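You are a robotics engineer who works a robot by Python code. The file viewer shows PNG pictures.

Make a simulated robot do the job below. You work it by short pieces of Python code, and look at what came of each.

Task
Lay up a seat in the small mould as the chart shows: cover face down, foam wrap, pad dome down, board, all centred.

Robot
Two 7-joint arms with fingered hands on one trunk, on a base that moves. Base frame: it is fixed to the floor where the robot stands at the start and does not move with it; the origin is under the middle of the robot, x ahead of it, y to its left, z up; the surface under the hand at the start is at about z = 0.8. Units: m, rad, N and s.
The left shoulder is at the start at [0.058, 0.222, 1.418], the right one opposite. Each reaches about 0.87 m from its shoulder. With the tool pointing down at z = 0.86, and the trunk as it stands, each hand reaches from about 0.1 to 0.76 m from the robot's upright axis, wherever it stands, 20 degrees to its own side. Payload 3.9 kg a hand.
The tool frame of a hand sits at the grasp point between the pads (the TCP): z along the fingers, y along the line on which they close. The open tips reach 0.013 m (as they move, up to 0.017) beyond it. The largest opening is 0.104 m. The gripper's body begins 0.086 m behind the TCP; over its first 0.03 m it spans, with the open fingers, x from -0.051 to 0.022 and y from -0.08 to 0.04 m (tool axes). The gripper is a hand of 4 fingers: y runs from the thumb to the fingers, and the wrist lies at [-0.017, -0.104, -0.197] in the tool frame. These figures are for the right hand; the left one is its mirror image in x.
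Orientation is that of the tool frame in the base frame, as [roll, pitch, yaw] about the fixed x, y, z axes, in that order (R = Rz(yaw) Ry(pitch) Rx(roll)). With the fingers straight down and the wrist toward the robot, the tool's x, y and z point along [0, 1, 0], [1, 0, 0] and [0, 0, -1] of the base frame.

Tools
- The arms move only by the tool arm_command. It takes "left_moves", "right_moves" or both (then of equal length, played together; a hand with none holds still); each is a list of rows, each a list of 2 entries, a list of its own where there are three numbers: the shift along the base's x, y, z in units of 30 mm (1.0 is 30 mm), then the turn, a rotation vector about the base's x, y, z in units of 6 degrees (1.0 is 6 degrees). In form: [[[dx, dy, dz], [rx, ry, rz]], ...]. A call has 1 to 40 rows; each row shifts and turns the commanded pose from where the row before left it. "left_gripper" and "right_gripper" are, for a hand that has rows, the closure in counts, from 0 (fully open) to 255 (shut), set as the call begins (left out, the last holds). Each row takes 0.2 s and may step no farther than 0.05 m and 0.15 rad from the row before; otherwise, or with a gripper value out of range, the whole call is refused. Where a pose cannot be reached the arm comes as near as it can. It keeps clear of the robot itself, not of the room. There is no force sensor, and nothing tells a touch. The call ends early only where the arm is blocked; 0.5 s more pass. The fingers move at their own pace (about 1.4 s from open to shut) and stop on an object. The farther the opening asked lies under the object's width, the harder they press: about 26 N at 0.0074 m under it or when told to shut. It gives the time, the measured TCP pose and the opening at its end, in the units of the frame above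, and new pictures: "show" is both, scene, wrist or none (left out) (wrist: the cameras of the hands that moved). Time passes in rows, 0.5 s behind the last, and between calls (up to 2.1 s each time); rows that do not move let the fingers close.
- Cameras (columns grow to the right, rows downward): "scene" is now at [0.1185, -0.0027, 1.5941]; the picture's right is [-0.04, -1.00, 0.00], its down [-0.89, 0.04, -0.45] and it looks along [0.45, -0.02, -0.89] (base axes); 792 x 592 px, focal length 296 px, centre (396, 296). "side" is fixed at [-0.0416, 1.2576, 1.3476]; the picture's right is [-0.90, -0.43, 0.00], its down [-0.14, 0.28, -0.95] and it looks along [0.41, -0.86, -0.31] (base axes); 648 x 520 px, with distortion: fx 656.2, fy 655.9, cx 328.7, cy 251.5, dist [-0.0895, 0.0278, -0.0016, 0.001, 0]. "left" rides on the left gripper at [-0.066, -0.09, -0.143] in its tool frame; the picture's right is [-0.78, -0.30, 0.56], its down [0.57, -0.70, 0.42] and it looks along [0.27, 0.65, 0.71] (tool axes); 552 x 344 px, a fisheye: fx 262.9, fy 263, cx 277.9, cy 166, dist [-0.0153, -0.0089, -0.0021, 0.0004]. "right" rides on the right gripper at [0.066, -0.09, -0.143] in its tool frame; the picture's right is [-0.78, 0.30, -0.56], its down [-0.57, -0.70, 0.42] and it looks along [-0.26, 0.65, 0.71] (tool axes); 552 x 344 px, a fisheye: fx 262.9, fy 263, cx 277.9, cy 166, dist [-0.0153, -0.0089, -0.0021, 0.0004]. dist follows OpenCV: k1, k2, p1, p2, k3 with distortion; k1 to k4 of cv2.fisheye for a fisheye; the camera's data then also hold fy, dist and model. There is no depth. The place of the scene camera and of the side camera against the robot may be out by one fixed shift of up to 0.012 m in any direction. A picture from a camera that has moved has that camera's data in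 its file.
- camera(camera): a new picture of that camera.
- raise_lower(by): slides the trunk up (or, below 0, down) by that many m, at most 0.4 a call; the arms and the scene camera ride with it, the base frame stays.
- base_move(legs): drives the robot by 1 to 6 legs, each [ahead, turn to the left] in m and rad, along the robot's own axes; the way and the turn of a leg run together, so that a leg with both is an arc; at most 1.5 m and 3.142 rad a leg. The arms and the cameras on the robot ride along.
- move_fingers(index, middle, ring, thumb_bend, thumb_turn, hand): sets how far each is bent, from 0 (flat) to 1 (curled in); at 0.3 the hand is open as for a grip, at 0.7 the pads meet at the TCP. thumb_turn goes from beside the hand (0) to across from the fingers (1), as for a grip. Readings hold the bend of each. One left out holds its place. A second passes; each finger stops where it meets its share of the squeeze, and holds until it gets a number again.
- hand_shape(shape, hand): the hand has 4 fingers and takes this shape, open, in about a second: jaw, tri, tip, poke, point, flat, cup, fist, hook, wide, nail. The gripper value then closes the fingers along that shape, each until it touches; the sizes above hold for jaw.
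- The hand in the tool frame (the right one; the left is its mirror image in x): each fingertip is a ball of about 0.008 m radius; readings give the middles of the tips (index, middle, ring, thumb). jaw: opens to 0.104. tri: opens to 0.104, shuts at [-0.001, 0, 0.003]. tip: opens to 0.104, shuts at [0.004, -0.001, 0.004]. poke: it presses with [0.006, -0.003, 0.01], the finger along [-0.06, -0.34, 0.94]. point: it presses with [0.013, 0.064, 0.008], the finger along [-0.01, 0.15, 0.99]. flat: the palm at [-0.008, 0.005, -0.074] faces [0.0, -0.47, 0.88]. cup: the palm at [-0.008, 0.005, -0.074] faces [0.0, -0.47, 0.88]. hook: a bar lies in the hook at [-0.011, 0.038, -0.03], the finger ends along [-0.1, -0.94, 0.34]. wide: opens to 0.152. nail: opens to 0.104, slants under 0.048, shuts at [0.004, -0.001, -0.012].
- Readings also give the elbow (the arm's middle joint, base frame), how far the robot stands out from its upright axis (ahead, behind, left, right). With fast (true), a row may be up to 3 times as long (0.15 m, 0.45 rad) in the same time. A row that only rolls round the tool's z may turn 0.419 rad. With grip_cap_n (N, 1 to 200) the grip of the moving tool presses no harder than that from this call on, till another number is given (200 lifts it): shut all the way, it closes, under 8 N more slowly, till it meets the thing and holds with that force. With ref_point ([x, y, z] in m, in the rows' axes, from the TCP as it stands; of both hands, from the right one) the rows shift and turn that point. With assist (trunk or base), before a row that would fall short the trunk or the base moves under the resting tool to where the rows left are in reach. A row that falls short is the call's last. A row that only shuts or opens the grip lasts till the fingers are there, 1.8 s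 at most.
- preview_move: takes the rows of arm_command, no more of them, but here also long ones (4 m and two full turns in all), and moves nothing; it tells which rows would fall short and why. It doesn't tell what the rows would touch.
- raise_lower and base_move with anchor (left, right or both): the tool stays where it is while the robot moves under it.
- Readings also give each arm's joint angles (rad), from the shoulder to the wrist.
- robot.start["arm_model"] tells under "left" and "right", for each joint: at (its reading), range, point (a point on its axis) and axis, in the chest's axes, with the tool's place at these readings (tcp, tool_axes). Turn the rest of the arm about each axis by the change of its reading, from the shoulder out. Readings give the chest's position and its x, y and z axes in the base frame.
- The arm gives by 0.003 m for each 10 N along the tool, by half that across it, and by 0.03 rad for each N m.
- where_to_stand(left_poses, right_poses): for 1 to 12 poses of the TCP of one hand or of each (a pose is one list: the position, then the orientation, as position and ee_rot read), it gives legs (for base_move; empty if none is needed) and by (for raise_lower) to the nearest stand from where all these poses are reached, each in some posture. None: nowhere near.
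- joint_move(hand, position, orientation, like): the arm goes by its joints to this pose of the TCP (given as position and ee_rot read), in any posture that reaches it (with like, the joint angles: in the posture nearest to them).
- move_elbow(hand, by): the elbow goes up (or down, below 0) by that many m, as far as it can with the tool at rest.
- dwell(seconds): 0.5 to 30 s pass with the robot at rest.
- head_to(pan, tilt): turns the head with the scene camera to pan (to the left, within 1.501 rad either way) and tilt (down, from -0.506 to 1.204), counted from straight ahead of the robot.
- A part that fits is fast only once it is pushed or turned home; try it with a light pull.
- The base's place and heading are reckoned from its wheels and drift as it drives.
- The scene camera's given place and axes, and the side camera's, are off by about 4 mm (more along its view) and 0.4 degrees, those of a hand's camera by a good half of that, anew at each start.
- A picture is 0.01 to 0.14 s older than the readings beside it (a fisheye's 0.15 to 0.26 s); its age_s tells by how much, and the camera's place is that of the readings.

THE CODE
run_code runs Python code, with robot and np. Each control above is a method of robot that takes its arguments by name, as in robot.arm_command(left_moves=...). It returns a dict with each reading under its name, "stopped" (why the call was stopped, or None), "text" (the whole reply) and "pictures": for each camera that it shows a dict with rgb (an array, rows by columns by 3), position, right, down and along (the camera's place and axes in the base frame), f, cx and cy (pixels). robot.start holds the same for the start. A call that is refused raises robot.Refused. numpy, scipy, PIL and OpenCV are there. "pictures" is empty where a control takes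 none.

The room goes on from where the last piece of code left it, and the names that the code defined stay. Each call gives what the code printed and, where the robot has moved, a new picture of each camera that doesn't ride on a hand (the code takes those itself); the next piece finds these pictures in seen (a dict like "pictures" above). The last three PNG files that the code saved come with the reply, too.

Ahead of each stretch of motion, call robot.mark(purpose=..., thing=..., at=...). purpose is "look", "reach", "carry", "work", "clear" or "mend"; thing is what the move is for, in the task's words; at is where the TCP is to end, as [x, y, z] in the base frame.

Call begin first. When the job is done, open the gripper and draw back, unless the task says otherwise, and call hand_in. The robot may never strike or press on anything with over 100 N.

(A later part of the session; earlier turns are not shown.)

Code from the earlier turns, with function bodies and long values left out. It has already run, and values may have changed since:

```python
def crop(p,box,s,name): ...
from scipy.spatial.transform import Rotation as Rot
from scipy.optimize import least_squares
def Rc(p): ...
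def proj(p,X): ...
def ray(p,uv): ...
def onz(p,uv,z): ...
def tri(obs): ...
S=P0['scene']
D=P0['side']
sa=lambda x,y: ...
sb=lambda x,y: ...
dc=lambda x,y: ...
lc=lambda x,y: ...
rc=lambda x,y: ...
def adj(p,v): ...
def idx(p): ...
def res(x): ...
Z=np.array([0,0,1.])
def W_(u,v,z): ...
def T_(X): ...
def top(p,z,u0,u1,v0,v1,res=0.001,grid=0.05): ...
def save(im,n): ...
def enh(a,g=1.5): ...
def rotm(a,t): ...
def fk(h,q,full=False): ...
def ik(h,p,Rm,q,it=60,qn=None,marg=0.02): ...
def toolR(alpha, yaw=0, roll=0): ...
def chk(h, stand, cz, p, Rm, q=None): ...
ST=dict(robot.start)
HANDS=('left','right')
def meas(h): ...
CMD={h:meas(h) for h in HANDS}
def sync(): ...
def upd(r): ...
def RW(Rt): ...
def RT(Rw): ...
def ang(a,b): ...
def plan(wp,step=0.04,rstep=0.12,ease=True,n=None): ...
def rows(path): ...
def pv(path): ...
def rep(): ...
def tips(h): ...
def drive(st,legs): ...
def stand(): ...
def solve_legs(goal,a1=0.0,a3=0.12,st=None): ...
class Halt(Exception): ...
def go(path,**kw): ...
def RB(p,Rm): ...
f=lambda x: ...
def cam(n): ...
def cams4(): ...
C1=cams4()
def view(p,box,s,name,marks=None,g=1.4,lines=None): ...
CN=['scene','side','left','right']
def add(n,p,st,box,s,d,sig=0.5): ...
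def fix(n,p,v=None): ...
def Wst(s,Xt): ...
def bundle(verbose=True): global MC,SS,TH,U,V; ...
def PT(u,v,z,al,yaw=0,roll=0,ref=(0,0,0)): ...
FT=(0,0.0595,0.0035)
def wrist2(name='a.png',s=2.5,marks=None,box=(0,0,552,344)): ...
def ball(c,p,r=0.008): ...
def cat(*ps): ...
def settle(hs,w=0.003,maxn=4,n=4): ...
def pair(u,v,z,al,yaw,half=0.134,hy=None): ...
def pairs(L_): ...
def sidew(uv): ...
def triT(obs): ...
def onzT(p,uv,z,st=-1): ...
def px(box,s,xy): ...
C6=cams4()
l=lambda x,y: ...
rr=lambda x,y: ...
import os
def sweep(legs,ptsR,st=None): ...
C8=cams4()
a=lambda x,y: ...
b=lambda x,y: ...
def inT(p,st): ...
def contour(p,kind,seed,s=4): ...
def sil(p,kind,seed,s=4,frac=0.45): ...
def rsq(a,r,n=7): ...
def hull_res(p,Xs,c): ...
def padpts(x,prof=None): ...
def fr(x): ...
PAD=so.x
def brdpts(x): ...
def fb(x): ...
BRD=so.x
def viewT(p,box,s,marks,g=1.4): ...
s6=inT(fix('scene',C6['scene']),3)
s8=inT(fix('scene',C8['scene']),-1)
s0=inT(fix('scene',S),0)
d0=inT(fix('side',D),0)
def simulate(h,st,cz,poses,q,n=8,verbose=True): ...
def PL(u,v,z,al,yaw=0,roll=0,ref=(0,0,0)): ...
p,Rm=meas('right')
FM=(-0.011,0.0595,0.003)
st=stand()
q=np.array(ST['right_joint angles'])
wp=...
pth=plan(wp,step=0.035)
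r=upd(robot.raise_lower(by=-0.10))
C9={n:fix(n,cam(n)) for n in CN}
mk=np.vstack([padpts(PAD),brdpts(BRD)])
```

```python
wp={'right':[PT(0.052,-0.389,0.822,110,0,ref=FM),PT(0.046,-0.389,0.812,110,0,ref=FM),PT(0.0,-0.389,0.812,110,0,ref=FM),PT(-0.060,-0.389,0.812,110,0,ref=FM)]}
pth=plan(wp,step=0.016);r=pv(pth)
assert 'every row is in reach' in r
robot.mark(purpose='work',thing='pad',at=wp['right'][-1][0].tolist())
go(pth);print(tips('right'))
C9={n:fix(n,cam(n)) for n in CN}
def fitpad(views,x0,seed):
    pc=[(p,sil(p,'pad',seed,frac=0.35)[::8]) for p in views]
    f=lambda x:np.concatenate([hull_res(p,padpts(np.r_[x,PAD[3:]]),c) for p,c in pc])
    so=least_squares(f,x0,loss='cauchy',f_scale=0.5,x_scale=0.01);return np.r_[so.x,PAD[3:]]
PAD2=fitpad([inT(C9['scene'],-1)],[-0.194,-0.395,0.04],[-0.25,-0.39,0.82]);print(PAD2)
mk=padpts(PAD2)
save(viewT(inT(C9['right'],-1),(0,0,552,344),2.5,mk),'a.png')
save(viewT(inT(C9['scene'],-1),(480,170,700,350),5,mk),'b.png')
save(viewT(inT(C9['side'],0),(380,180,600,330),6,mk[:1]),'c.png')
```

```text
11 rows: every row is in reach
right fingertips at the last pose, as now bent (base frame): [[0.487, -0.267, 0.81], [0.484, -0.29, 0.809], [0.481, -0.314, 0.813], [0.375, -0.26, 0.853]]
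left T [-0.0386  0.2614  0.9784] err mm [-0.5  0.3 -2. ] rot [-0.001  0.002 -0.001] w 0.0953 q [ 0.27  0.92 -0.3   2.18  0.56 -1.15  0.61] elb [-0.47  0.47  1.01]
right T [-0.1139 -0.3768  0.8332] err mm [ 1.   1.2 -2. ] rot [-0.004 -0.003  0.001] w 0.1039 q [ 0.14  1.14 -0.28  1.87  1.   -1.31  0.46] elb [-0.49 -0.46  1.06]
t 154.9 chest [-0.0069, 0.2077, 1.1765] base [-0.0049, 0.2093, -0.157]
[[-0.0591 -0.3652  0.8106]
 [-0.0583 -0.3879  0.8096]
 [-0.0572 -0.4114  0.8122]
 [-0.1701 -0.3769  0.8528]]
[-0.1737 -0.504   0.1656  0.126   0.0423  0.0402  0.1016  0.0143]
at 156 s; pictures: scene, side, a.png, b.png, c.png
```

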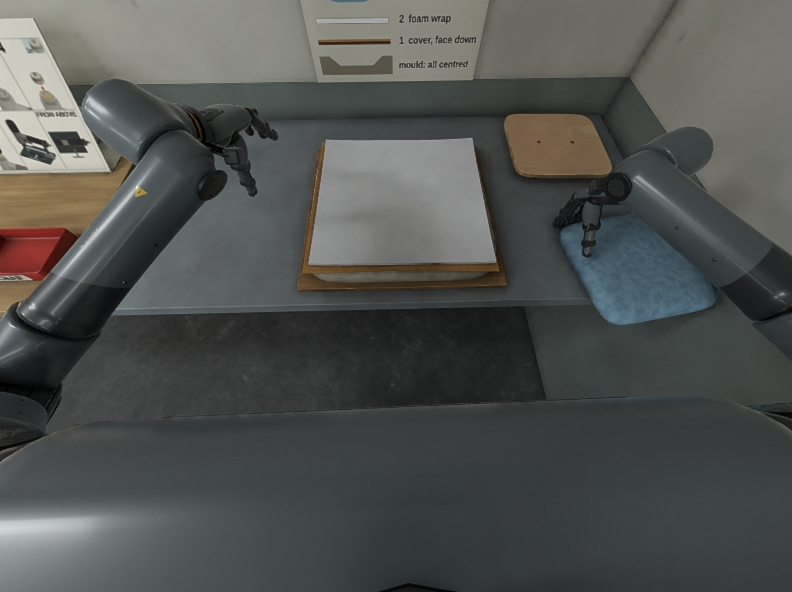

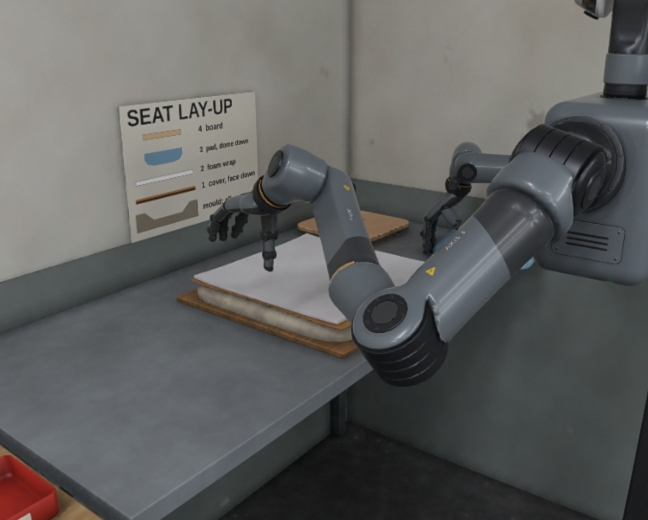

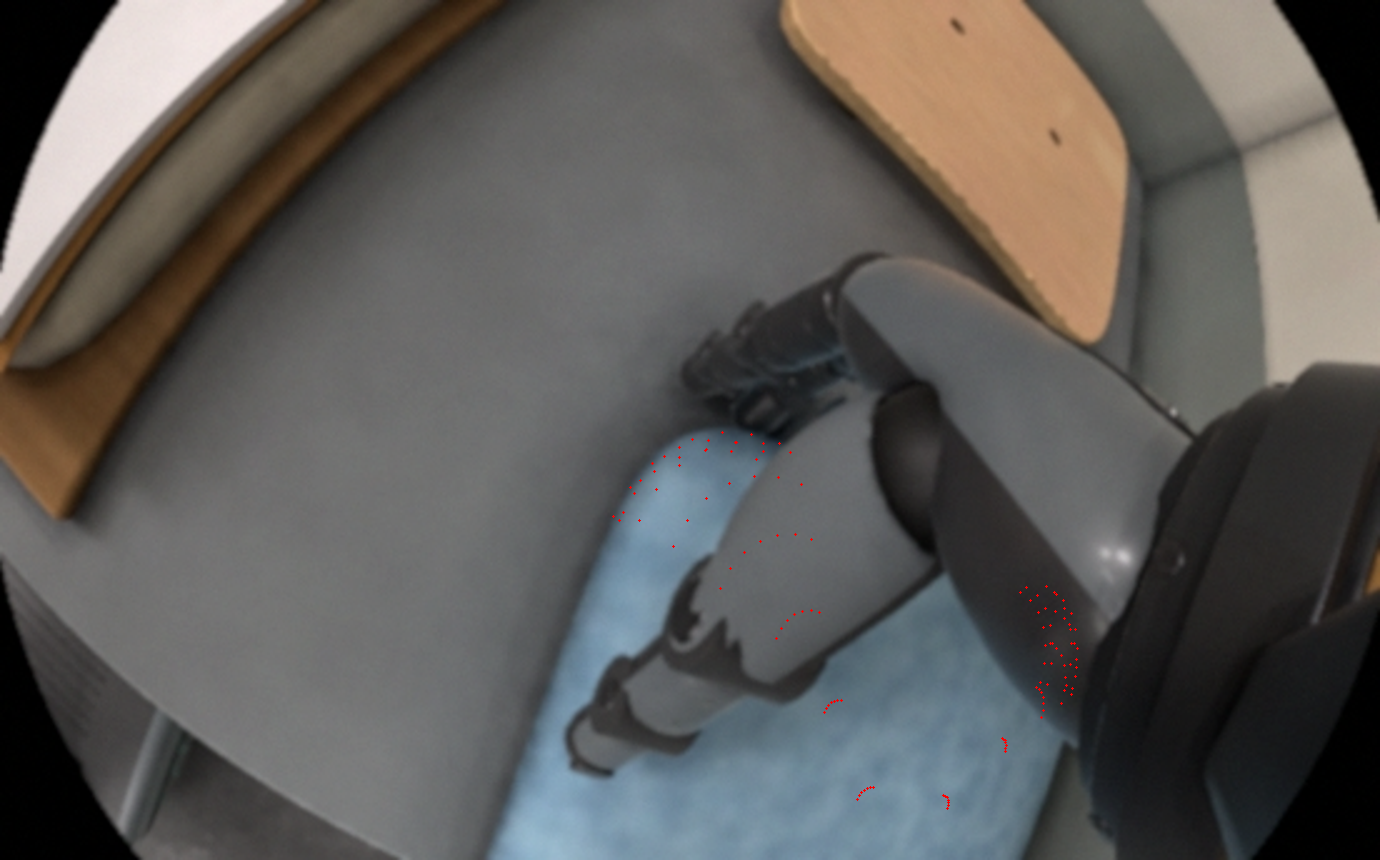

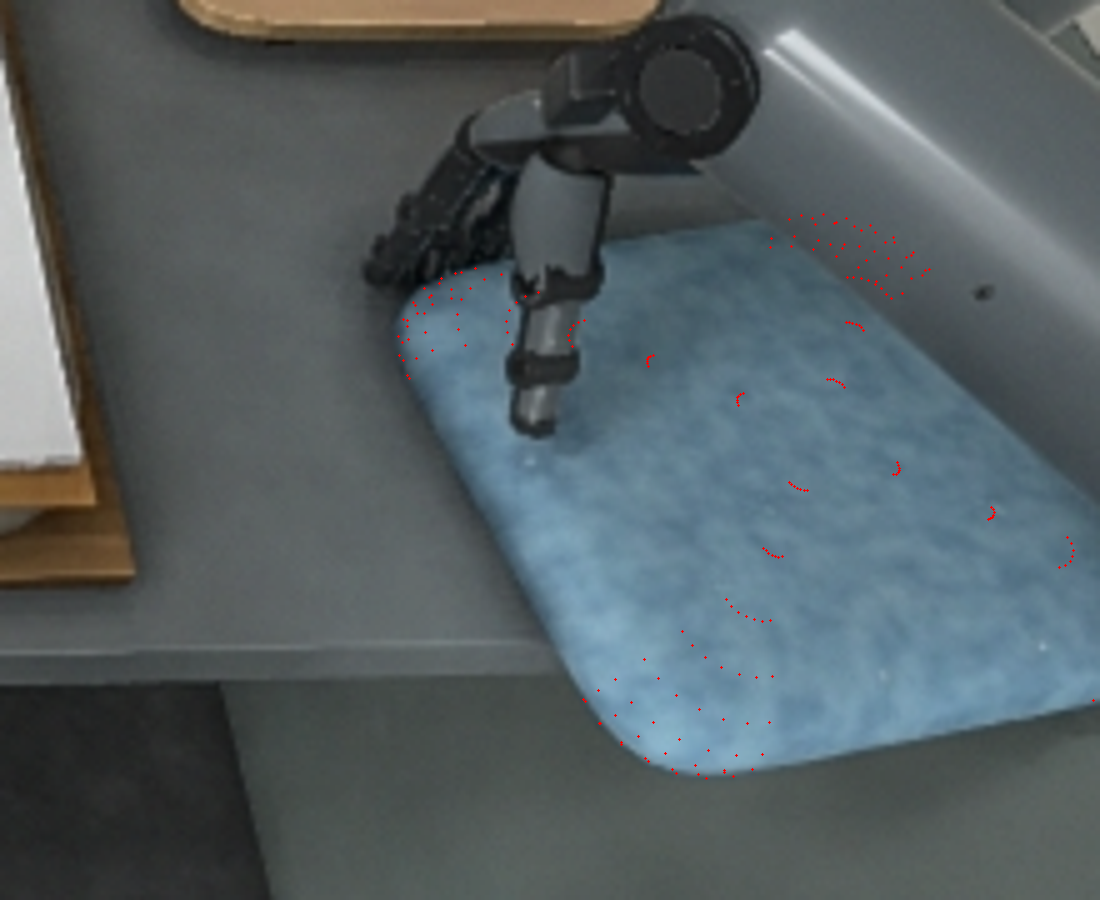

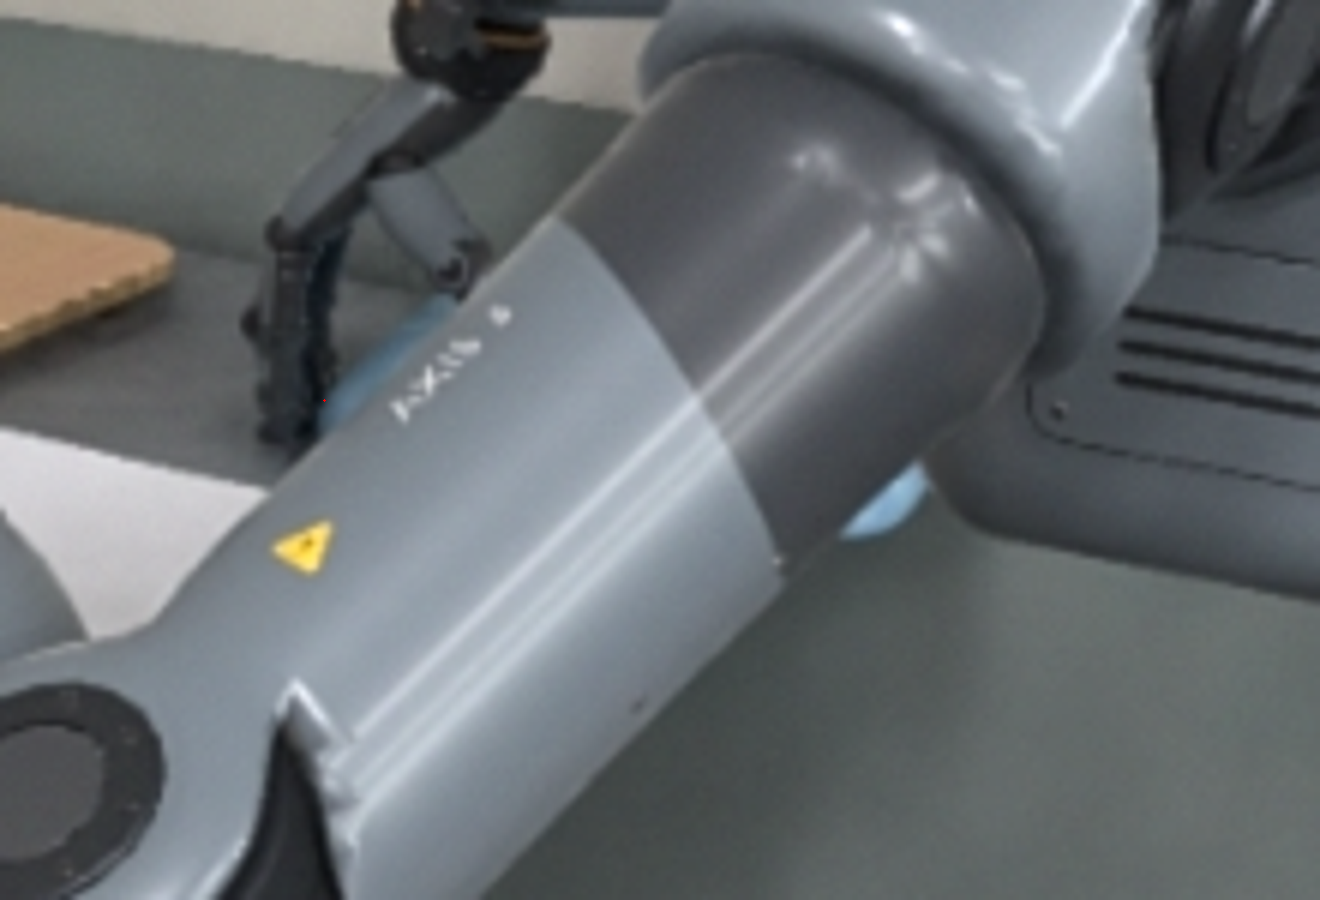

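```python
def padpt(P,a_,b_,z=0.815): return np.r_[P[:2]+rotm(Z,P[2])[:2,:2]@np.array([a_,b_]),z]
g=padpt(PAD2,-0.126+0.040,0.02);print('pinch point',g,'edge',padpt(PAD2,-0.126,0.02))
YP=0.0
trans=[PL(-0.052,-0.387,0.88,108,0,ref=FM),PL(-0.19,-0.41,0.95,75,-3),PL(-0.31,-0.45,0.93,35,-5),PL(-0.365,-0.49,0.85,3,-2),PL(-0.345,g[1],0.816,-5,YP)]
pin=[PL(g[0],g[1],0.815,-5,YP)]
flip=[PL(-0.24,-0.46,0.88,-5,0),PL(-0.19,-0.38,0.98,-5,5,10),PL(-0.10,-0.31,1.04,0,25,60),PL(-0.03,-0.22,1.04,0,60,120),PL(0.01,-0.11,0.99,10,95,180),PL(0.02,-0.085,0.89,18,99,180),PL(0.03,-0.15,0.88,40,99,180)]
toW=lambda P_:(W_(*P_[0]),RW(P_[1]))
p,Rm=meas('right');simulate('right',stand(),1.176,[(T_(p),RT(Rm))]+trans+pin+flip,np.array(ST['right_joint angles']))
pv(plan({'right':[toW(x) for x in trans+pin]},step=0.04));
def longpath(poses,n=3):
    o=[];p0,R0=CMD['right']
    for p1,R1 in poses:
        rv=Rot.from_matrix(R1@R0.T).as_rotvec()
        o+=[(p0+(p1-p0)*f,Rot.from_rotvec(rv*f).as_matrix()@R0) for f in np.linspace(0,1,n+1)[1:]];p0,R0=p1,R1
    return {'right':o}
pv(longpath([toW(x) for x in trans+pin+flip]));
```

```text
pinch point [-0.2618 -0.4984  0.815 ] edge [-0.3013 -0.505   0.815 ]
0 [ 0.13  1.13 -0.26  1.87  0.99 -1.32  0.45] 0.0 elbow [-0.49 -0.46  1.05]
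1 [ 0.16  1.21 -0.16  1.95  1.09 -1.41  0.48] 0.0 elbow [-0.49 -0.47  1.08]
2 [-0.42  0.55  0.47  2.44  0.7  -1.2   0.12] 0.0 elbow [-0.65 -0.36  0.95]
3 [-0.83 -0.09  0.83  2.41  1.95 -0.72 -1.27] 0.029 elbow [-0.76 -0.18  0.96]
4 [-0.42 -0.09  1.17  1.56  2.56 -1.48 -1.9 ] 0.0 elbow [-0.66 -0.2   0.91]
5 [-0.25  0.04  1.23  1.2   2.57 -1.7  -1.99] 0.0 elbow [-0.62 -0.24  0.89]
6 [-0.1   0.08  1.2   1.14  2.49 -1.61 -2.06] 0.0 elbow [-0.57 -0.25  0.89]
7 [-0.2  -0.09  1.07  1.57  2.51 -1.38 -2.  ] 0.0 elbow [-0.6  -0.2   0.89]
8 [-0.36 -0.21  0.76  2.03  2.52 -0.96 -1.83] 0.0 elbow [-0.63 -0.16  0.9 ]
9 [-0.48  0.63  0.17  2.37  2.11  0.36 -0.38] 0.0 elbow [-0.66 -0.37  0.96]
10 [ 1.16  1.8  -1.43  2.19  2.79  0.19  0.91] 0.007 elbow [-0.48 -0.48  1.26]
11 [ 0.9   0.93 -0.62  1.42  1.89 -1.46  2.02] 0.0 elbow [-0.33 -0.39  1.1 ]
12 [ 0.88  0.72 -0.69  1.25  1.64 -1.45  1.91] 0.0 elbow [-0.31 -0.34  1.07]
13 [ 0.97  0.81 -0.84  1.32  1.41 -1.52  2.  ] 0.0 elbow [-0.31 -0.35  1.09]
22 rows: every row is in reach
right fingertips at the last pose, as now bent (base frame): [[0.266, -0.351, 0.872], [0.263, -0.374, 0.872], [0.255, -0.397, 0.873], [0.272, -0.365, 0.753]]
39 rows: every row is in reach
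right fingertips at the last pose, as now bent (base frame): [[0.625, -0.106, 0.831], [0.602, -0.105, 0.829], [0.578, -0.108, 0.832], [0.614, -0.031, 0.923]]
at 158 s; pictures: scene, side
```

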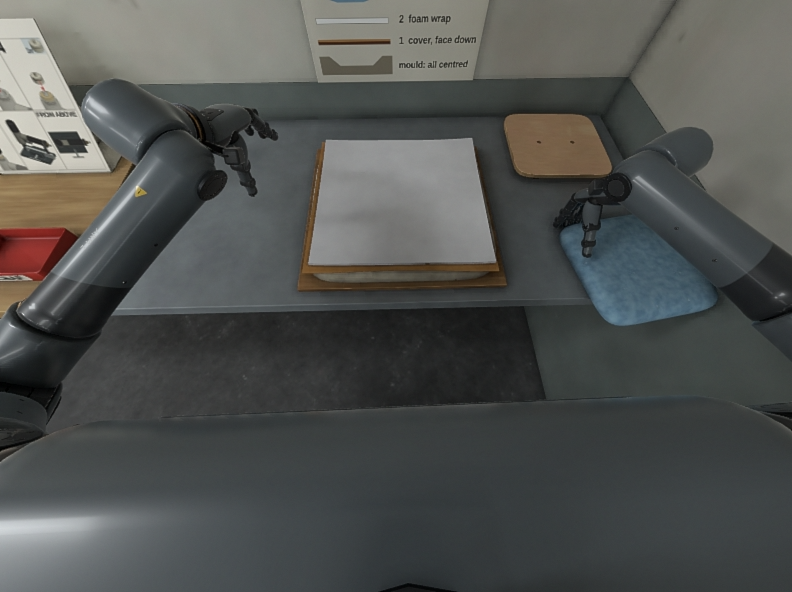

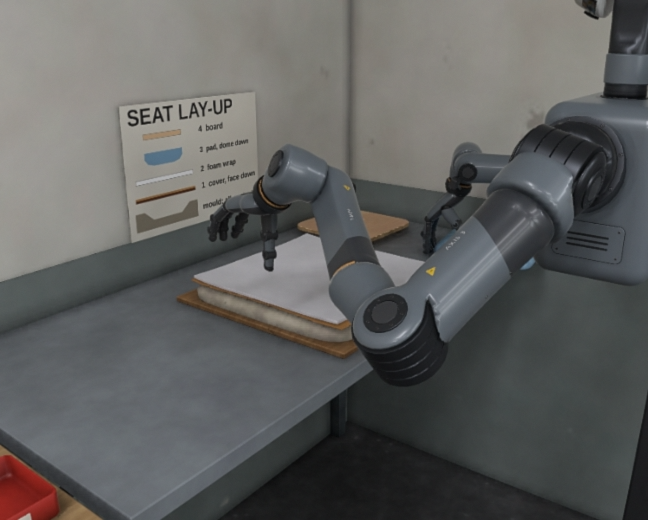

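```python
trans=[PL(-0.052,-0.385,0.88,108,0,ref=FM),PL(-0.18,-0.40,0.95,75,-3),PL(-0.30,-0.43,0.935,35,-6),PL(-0.365,-0.455,0.86,5,-6),PL(-0.355,-0.465,0.82,-4,-4)]
pth=plan({'right':[toW(x) for x in trans]},step=0.04);r=pv(pth)
assert 'every row is in reach' in r
robot.mark(purpose='reach',thing='pad',at=W_(*g).tolist())
go(pth);print(tips('right'),ST['stands out'])
C9={n:fix(n,cam(n)) for n in CN}
PAD2=fitpad([inT(C9['scene'],-1)],PAD2[:3],[-0.15,-0.45,0.82]);print(PAD2)
mk=padpts(PAD2)
save(viewT(inT(C9['right'],-1),(0,0,552,344),3,mk[-56:]),'a.png')
save(viewT(inT(C9['scene'],-1),(520,190,760,400),4,mk),'b.png');os.remove('c.png')
```

```text
20 rows: every row is in reach
right fingertips at the last pose, as now bent (base frame): [[0.182, -0.303, 0.877], [0.177, -0.325, 0.878], [0.167, -0.348, 0.878], [0.185, -0.316, 0.758]]
left T [-0.0389  0.2617  0.9786] err mm [-0.8  0.6 -1.8] rot [ 0.     0.002 -0.   ] w 0.0953 q [ 0.27  0.92 -0.3   2.18  0.56 -1.15  0.61] elb [-0.47  0.47  1.01]
right T [-0.3556 -0.4658  0.8186] err mm [-0.6 -0.8 -1.4] rot [-0.004 -0.003 -0.003] w 0.1034 q [-0.65  0.36  0.08  1.31  0.29  1.56  0.27] elb [-0.72 -0.3   0.95]
t 164.4 chest [-0.0072, 0.208, 1.1765] base [-0.0049, 0.2094, -0.157]
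[[-0.3563 -0.4539  0.8778]
 [-0.3577 -0.4766  0.8791]
 [-0.3627 -0.5004  0.878 ]
 [-0.3507 -0.4666  0.7593]] [0.669, 0.239, 0.524, 0.535]
[-0.1752 -0.5036  0.1651  0.126   0.0423  0.0402  0.1016  0.0143]
at 165 s; pictures: scene, side, a.png, b.png
```

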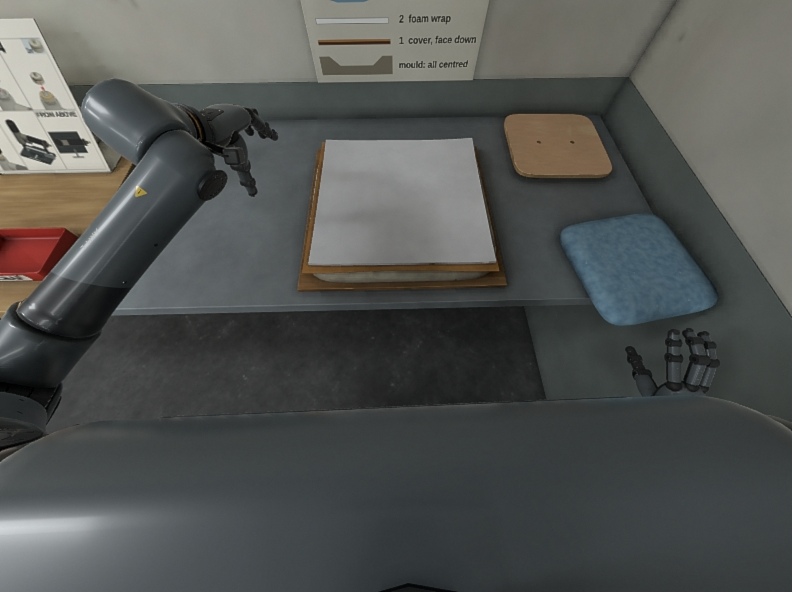

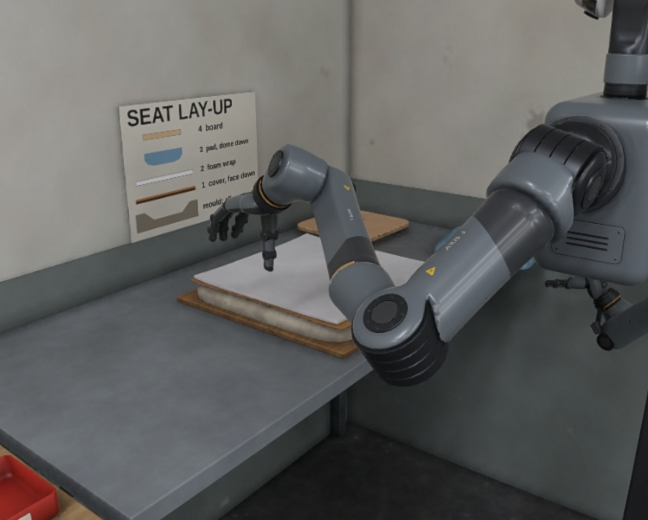

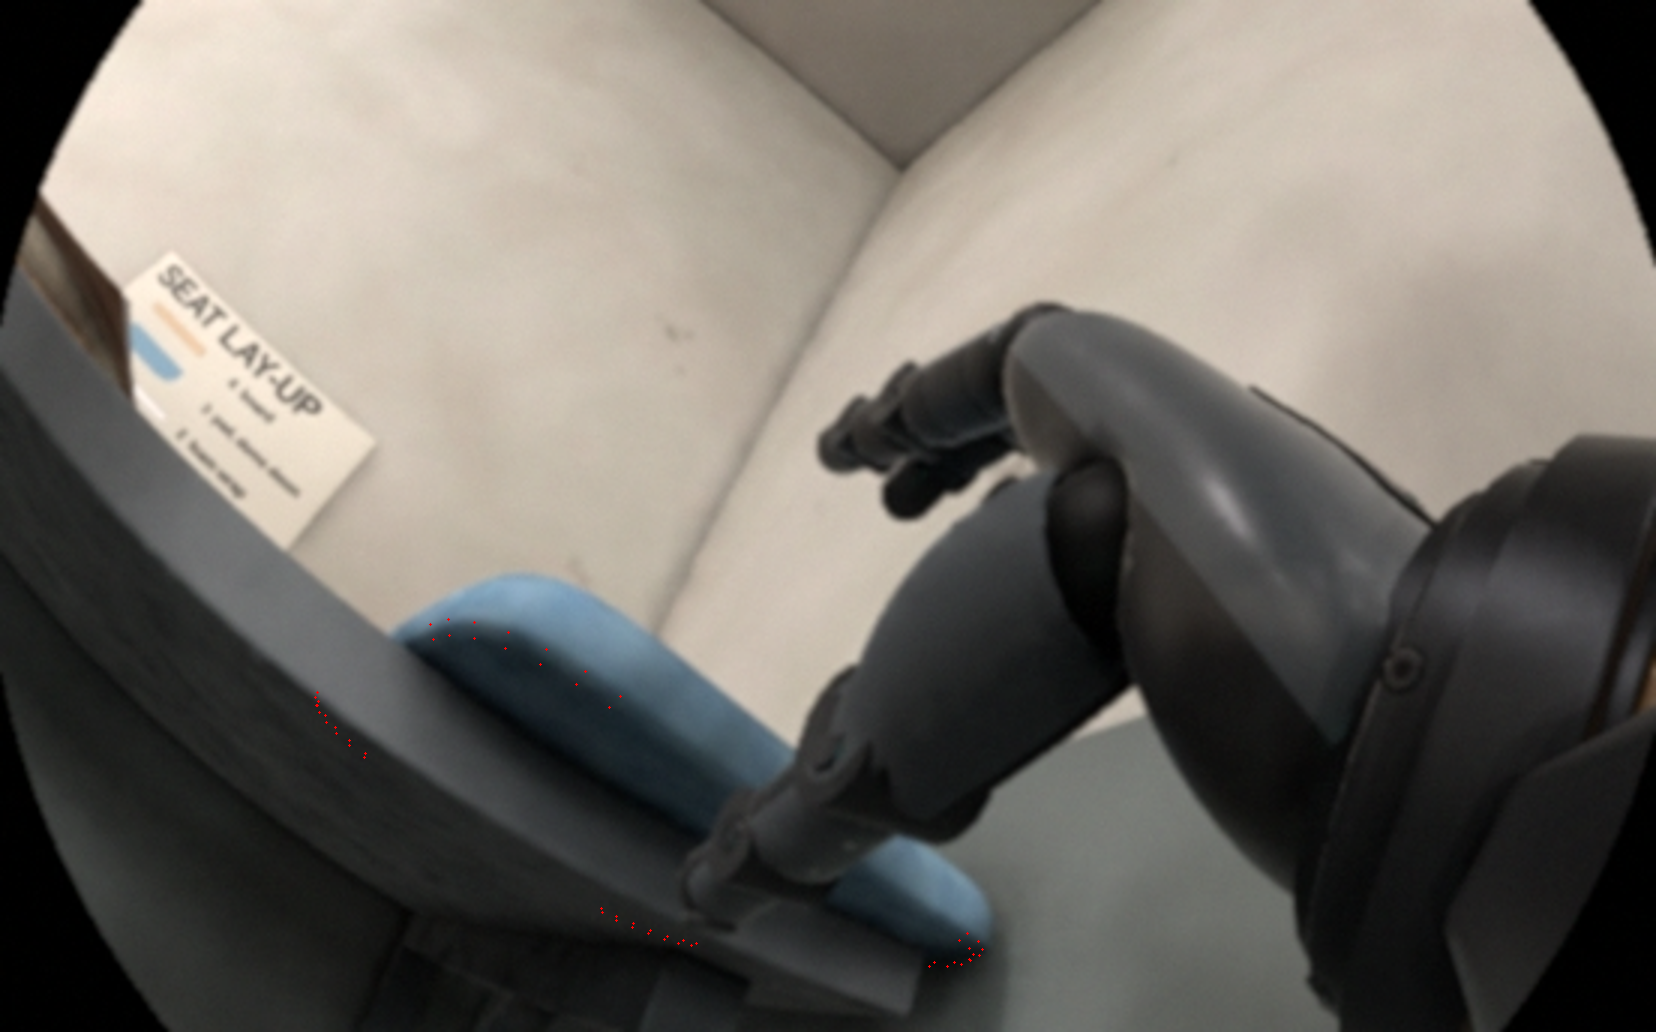

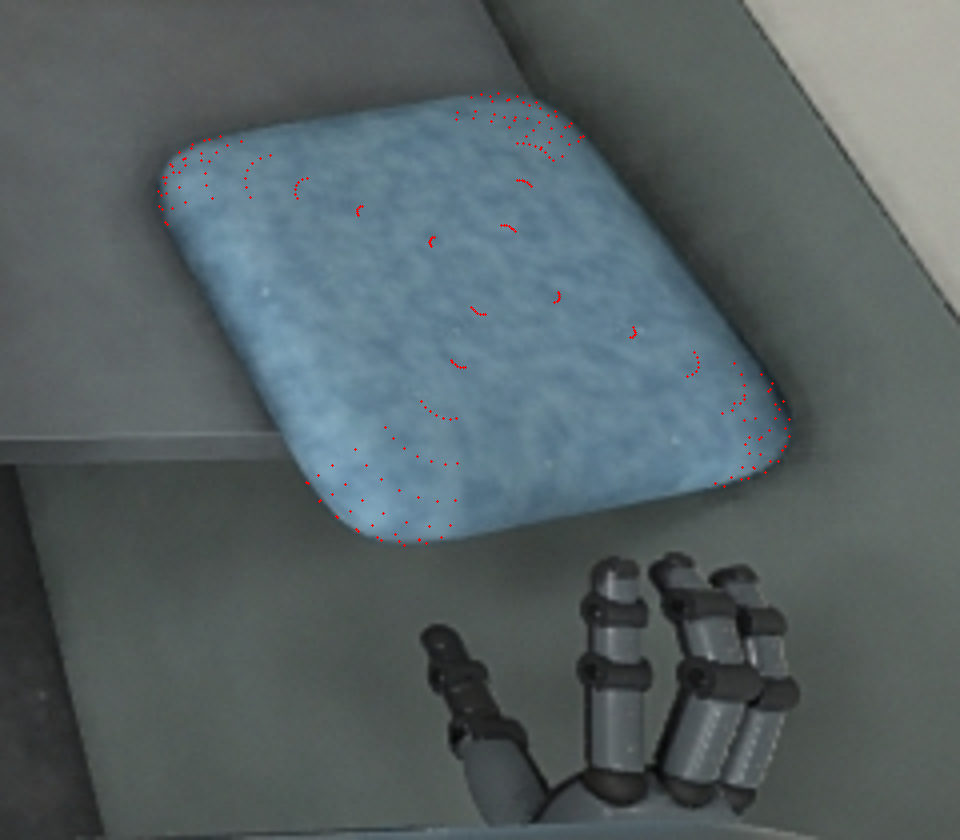

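```python
tg_=PT(-0.269,-0.494,0.817,-3,0)
pth=plan({'right':[PT(-0.32,-0.492,0.817,-3,-1),tg_]},step=0.02);r=pv(pth)
assert 'every row is in reach' in r
robot.mark(purpose='reach',thing='pad',at=tg_[0].tolist())
go(pth,right_gripper=50)
go({'right':[CMD['right']]*8},right_gripper=255)
print(ST['right_bend'],tips('right'))
C9={n:fix(n,cam(n)) for n in CN}
save(viewT(inT(C9['right'],-1),(0,0,552,344),3,mk[-56:]),'a.png')
save(viewT(inT(C9['scene'],-1),(520,190,760,400),4,mk),'b.png')
```

```text
6 rows: every row is in reach
right fingertips at the last pose, as now bent (base frame): [[0.262, -0.346, 0.874], [0.258, -0.369, 0.875], [0.251, -0.392, 0.874], [0.264, -0.359, 0.755]]
left T [-0.0387  0.2614  0.9785] err mm [-0.6  0.3 -1.9] rot [ 0.     0.002 -0.   ] w 0.0953 q [ 0.27  0.92 -0.3   2.18  0.56 -1.15  0.61] elb [-0.47  0.47  1.01]
right T [-0.2671 -0.4933  0.8143] err mm [ 1.9  0.7 -2.7] rot [-0.004  0.004 -0.004] w 0.0854 q [-0.42  0.46  0.06  1.14  0.31  1.49  0.33] elb [-0.65 -0.33  0.93]
t 168.8 chest [-0.007, 0.2077, 1.1765] base [-0.0049, 0.2094, -0.157]
left T [-0.0387  0.2614  0.9785] err mm [-0.6  0.3 -1.9] rot [ 0.     0.002 -0.   ] w 0.0953 q [ 0.27  0.92 -0.3   2.18  0.56 -1.15  0.61] elb [-0.47  0.47  1.01]
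right T [-0.2672 -0.4932  0.8144] err mm [ 1.8  0.8 -2.6] rot [-0.006  0.006 -0.005] w 0.0248 q [-0.42  0.46  0.06  1.14  0.31  1.49  0.32] elb [-0.65 -0.33  0.93]
t 173.2 chest [-0.0069, 0.2077, 1.1765] base [-0.0049, 0.2094, -0.157]
[0.59, 0.6, 0.6, 0.61, 1.0] [[-0.2651 -0.4836  0.8365]
 [-0.2649 -0.5039  0.8367]
 [-0.2675 -0.524   0.8359]
 [-0.2629 -0.4935  0.7945]]
at 174 s; pictures: scene, side, a.png, b.png
```

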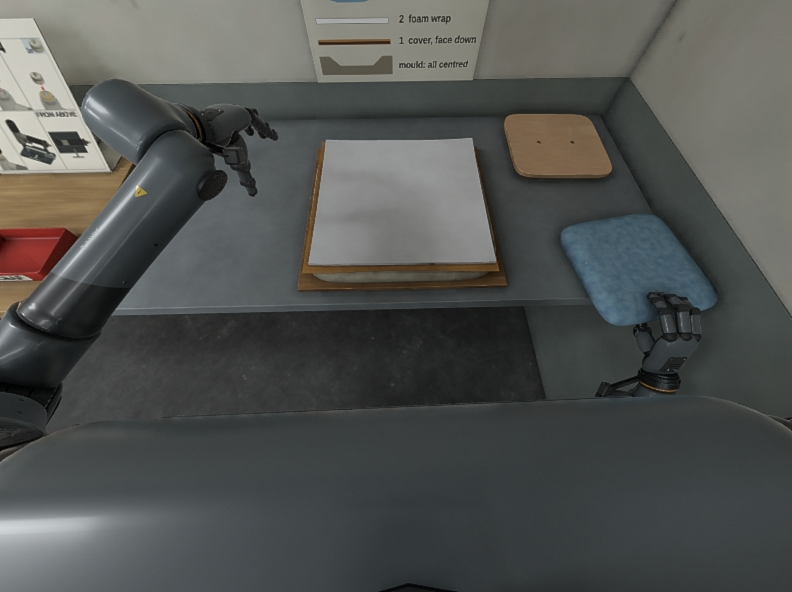

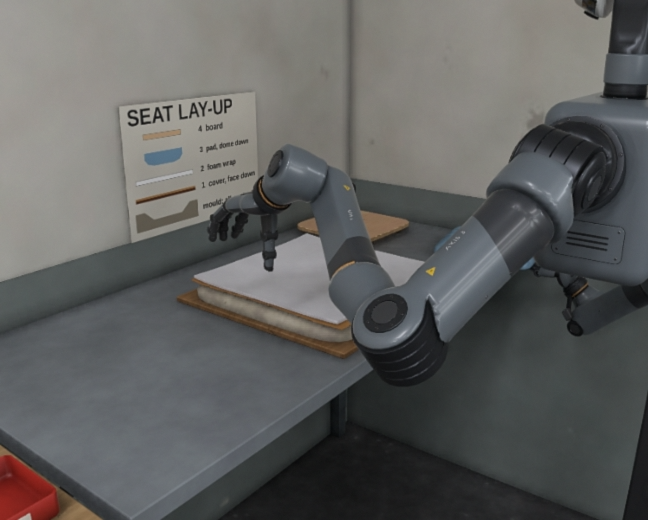

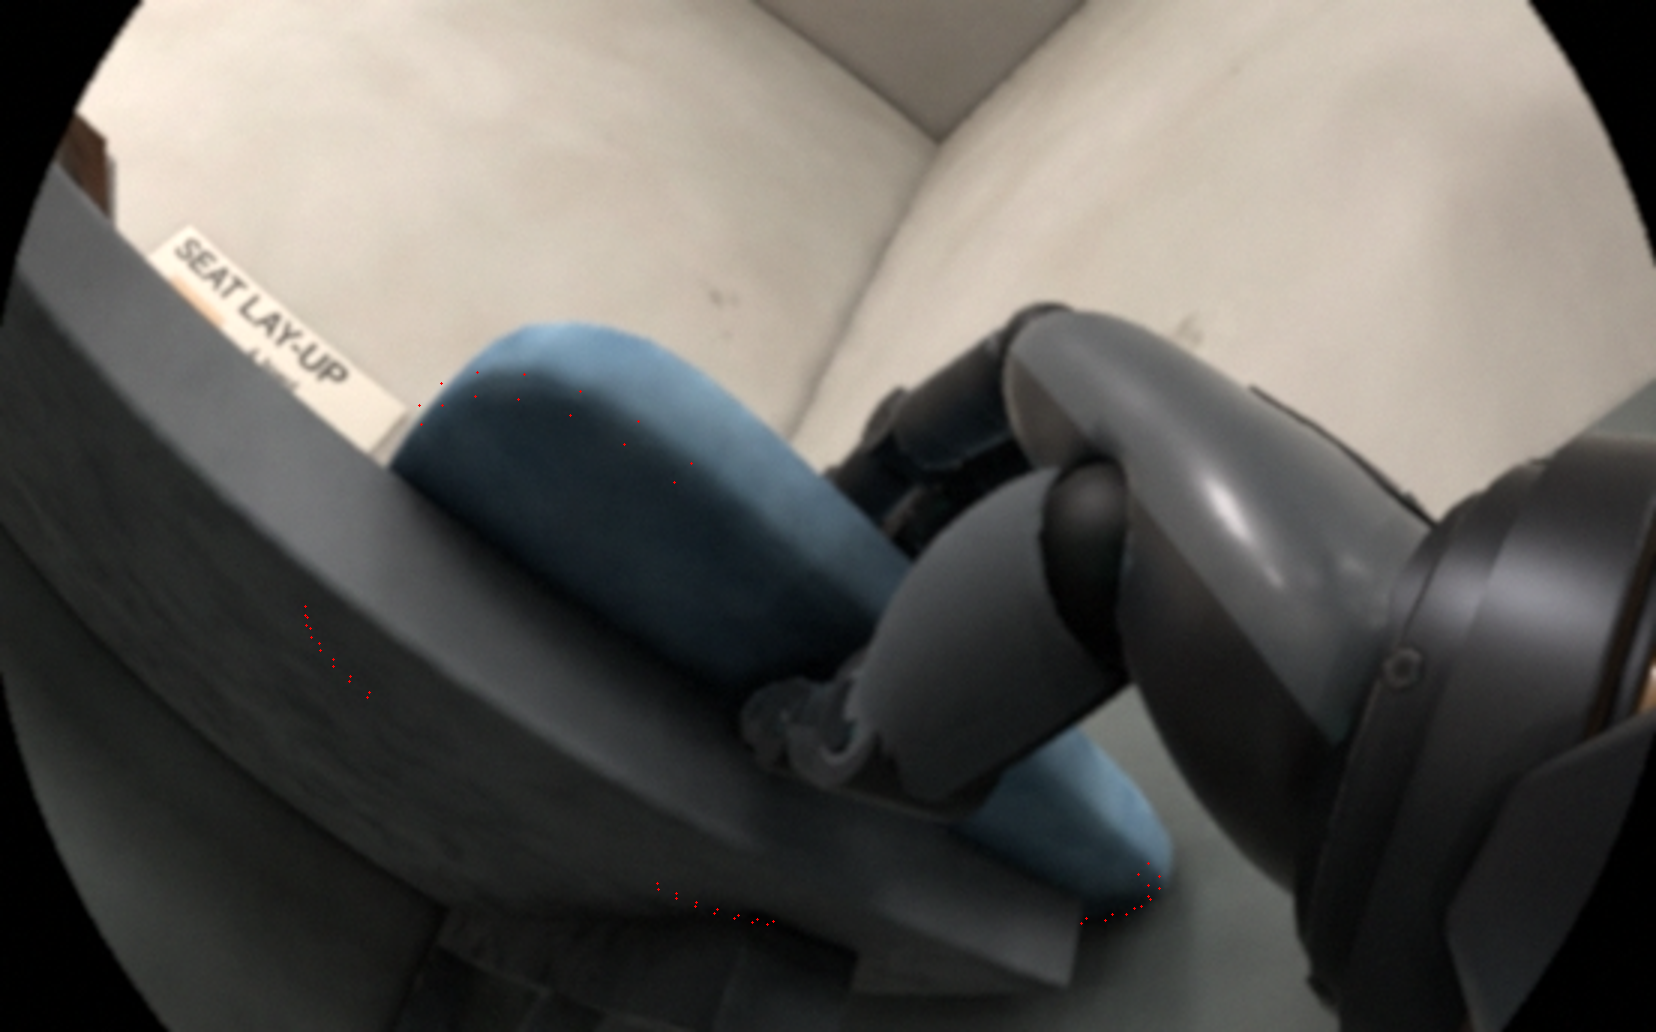

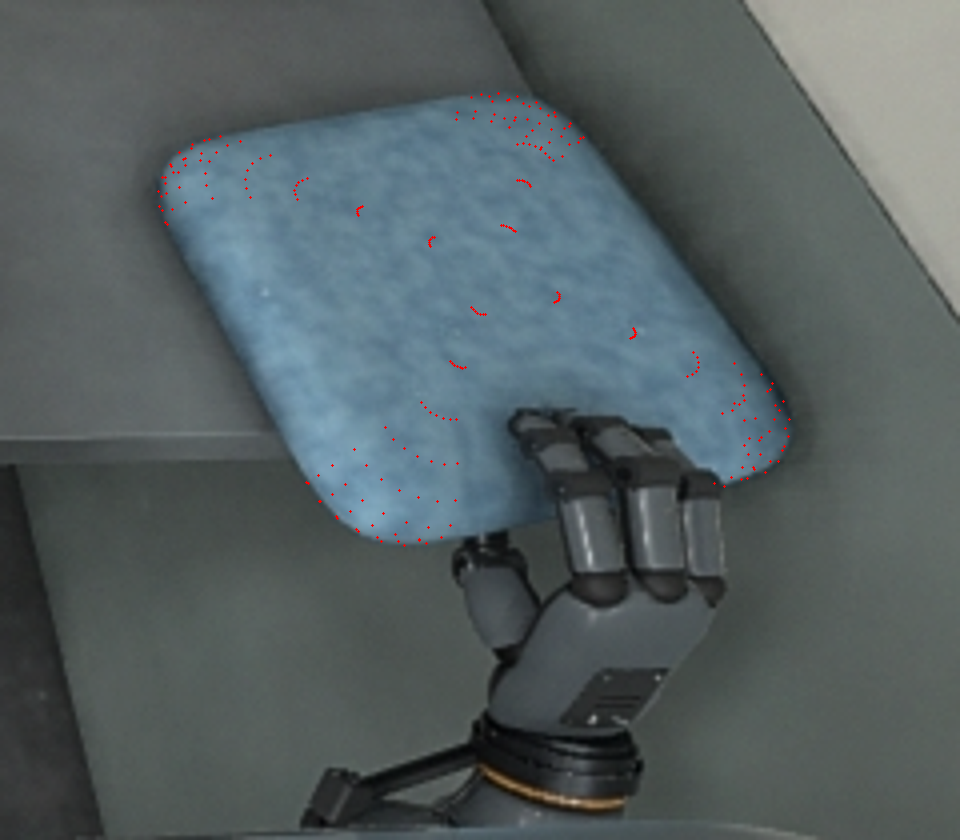

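```python
import inspect
rep()
print(stand())
for k in ST:
    if k not in ('text','pictures'):
        print(k, str(ST[k])[:300])
```

```text
left T [-0.0387  0.2614  0.9785] err mm [-0.6  0.3 -1.9] rot [ 0.     0.002 -0.   ] w 0.0953 q [ 0.27  0.92 -0.3   2.18  0.56 -1.15  0.61] elb [-0.47  0.47  1.01]
right T [-0.2672 -0.4932  0.8144] err mm [ 1.8  0.8 -2.6] rot [-0.006  0.006 -0.005] w 0.0248 q [-0.42  0.46  0.06  1.14  0.31  1.49  0.32] elb [-0.65 -0.33  0.93]
t 173.2 chest [-0.0069, 0.2077, 1.1765] base [-0.0049, 0.2094, -0.157]
[-0.6265  0.0199  0.8584]
stopped None
time_s 173.2
left_position [0.6156, 0.3468, 0.9785]
left_ee_rot [2.88, 0.002, 1.225]
left_grip_width 0.0953
left_shape jaw
left_bend [0.31, 0.3, 0.3, 0.36, 0.98]
left_fingertips [[-0.0113, 0.0578, 0.0029], [0.0109, 0.0593, 0.0039], [0.035, 0.0604, -0.0001], [0.0, -0.0594, 0.001]]
left_joint angles [0.272, 0.923, -0.3, 2.176, 0.559, -1.15, 0.607]
left_elbow [0.2282, 0.6209, 1.0116]
right_position [0.2613, -0.3576, 0.8144]
right_ee_rot [1.524, 0.006, 1.394]
right_grip_width 0.0248
right_shape jaw
right_bend [0.59, 0.6, 0.6, 0.61, 1.0]
right_fingertips [[0.0095, 0.022, 0.0031], [-0.0108, 0.0221, 0.0034], [-0.0309, 0.0213, 0.0008], [-0.0001, -0.0201, 0.0034]]
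right_joint angles [-0.422, 0.457, 0.063, 1.136, 0.312, 1.491, 0.325]
right_elbow [-0.0876, -0.1309, 0.9313]
trunk travel left (down, up) [-0.628, 0.312]
robot x, y, heading [-0.0049, 0.2094, -0.157]
stands out [0.669, 0.239, 0.524, 0.574]
chest position [-0.0069, 0.2077, 1.1765]
chest axes [[0.9879, -0.1552, 0.0], [0.1552, 0.9879, -0.0001], [0.0001, 0.0001, 1.0]]
head pan, tilt [-0.038, 1.108]
arm_model {'left': {'at': [-0.60929, 0.60598, -0.09128, 2.50856, 0.24714, -1.15296, 0.40945], 'range': [[-1.15192, 2.96706], [-0.40143, 2.56563], [-2.56563, 2.56563], [0.03491, 2.51327], [-2.86234, 2.86234], [-2.00713, 2.00713], [-3.00197, 3.00197]], 'point': [[0.0699, 0.1536, 0.0001], [0.0581, 0.222, 0.0036]
left joints allow a turn about the tool's z of [3.84, -1.222]
right joints allow a turn about the tool's z of [1.745, -6.283]
stopped in row 1 (right hand) the arm was blocked; the commanded pose is now the measured one
cut short leg 3
at 174 s; pictures: none, as the robot has not moved
```

```python
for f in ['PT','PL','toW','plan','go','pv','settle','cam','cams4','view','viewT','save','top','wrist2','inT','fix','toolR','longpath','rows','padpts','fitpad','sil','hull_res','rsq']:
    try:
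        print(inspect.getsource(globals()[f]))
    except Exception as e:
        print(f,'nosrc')
C=cams4()
print(type(C), C.keys() if isinstance(C,dict) else len(C))
```

```text
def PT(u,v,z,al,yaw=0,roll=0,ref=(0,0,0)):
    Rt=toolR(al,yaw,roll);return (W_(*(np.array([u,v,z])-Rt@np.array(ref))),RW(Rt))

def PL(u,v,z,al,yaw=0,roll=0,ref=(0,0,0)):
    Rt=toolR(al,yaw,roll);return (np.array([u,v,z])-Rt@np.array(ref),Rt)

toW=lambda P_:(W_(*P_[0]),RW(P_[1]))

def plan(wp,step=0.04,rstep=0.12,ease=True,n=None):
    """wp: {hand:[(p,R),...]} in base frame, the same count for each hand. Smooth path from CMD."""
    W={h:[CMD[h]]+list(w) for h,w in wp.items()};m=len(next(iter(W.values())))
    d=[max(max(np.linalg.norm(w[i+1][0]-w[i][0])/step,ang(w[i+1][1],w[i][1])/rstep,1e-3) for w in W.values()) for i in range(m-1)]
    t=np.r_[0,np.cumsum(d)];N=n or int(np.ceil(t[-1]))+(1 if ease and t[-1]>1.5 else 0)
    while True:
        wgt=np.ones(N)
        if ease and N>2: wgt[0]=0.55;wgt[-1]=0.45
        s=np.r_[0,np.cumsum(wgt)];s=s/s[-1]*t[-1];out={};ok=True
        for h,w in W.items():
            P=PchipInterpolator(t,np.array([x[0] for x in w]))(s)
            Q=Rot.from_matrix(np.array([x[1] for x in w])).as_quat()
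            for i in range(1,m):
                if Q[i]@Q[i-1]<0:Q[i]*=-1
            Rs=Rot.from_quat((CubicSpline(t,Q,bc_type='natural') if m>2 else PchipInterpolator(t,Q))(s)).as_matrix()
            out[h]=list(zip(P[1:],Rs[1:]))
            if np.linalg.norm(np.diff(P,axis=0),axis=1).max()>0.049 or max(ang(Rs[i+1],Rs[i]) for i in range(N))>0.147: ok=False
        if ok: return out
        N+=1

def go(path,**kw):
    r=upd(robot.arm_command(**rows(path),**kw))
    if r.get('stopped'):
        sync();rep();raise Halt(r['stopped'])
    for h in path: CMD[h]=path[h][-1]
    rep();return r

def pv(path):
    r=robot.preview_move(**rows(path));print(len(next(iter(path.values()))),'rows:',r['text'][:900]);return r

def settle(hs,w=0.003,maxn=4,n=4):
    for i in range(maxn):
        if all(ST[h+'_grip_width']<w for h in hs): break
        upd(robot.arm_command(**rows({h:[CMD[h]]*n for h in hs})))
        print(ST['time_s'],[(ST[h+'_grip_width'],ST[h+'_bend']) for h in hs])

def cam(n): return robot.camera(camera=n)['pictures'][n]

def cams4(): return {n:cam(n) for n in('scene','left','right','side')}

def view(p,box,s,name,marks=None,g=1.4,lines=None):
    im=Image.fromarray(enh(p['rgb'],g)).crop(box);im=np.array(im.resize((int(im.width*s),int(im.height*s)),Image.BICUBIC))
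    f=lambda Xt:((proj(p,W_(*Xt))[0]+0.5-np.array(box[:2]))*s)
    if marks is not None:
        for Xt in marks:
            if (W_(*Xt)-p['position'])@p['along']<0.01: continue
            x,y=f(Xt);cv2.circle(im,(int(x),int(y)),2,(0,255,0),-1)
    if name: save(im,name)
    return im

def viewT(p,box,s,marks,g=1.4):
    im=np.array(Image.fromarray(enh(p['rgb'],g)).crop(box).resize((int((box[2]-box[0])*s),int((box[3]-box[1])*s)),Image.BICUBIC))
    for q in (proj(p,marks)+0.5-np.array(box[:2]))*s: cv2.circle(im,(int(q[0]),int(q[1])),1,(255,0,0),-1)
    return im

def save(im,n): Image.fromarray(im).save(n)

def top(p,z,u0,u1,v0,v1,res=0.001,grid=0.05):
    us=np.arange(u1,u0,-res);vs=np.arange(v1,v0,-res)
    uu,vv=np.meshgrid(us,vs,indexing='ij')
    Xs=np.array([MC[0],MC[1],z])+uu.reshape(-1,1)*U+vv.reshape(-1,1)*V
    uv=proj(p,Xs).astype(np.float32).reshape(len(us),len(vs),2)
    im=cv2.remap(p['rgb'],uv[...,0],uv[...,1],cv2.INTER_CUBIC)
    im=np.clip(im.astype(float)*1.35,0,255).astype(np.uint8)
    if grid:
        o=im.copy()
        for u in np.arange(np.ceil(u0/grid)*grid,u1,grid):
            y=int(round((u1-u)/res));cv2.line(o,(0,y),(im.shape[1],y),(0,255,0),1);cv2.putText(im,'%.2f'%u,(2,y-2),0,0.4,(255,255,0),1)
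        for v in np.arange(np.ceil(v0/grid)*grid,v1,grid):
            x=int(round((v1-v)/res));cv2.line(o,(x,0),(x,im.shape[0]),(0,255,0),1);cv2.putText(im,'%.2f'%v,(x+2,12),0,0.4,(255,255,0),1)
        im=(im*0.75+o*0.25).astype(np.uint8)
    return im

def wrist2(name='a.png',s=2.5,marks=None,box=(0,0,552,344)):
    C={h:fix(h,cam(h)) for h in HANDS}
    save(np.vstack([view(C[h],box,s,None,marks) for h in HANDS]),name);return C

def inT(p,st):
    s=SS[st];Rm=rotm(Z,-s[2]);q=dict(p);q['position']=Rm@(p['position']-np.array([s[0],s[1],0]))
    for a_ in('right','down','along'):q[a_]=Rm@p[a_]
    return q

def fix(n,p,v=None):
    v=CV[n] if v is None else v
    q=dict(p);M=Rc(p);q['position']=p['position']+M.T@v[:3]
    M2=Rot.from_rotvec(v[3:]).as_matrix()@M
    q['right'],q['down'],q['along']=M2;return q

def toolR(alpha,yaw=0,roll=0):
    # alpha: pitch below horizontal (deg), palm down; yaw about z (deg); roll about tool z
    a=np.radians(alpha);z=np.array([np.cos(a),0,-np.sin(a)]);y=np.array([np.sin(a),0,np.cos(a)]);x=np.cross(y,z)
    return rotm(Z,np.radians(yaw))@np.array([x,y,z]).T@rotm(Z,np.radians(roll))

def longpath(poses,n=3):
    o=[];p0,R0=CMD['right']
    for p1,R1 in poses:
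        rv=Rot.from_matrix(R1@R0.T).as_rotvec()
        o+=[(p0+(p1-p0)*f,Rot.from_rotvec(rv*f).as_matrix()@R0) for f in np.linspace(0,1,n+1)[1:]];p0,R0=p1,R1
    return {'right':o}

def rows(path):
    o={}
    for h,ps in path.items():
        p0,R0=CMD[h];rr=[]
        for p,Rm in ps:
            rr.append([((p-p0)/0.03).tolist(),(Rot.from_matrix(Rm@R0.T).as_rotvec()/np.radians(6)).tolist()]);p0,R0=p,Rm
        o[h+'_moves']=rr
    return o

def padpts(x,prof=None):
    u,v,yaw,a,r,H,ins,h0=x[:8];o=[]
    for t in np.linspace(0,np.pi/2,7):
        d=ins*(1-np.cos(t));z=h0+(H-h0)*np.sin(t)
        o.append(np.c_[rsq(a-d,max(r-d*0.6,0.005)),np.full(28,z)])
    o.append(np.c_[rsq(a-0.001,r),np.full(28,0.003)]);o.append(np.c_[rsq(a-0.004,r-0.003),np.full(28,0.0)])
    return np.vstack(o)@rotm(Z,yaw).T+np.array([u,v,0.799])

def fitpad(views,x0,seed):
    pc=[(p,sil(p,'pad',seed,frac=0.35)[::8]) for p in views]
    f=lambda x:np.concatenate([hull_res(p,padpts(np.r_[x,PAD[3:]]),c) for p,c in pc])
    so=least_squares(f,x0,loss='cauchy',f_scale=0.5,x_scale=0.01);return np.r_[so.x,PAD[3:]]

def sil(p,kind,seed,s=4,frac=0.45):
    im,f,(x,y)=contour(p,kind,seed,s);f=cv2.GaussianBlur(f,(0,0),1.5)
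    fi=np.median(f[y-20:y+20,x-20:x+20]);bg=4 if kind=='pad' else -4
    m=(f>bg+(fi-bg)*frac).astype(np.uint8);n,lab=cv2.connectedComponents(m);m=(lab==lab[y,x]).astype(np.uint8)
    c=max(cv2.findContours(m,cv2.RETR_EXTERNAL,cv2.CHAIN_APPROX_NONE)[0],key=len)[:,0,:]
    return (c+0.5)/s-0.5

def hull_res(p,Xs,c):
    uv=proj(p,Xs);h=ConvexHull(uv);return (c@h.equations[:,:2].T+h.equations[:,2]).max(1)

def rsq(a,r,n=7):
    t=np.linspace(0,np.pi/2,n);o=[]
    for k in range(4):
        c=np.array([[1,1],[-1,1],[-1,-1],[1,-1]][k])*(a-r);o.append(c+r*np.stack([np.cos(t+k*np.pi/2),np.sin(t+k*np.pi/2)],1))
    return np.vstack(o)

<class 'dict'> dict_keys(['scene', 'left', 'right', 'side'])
at 176 s; pictures: none, as the robot has not moved
```

```python
save(view(C['scene'],(0,0,792,592),1.6,None),'a.png')
save(np.vstack([view(C[h],(0,0,552,344),2,None) for h in HANDS]),'b.png')
save(view(C['side'],(0,0,648,520),1.8,None),'c.png')
```

```text
at 176 s; pictures: a.png, b.png, c.png
```

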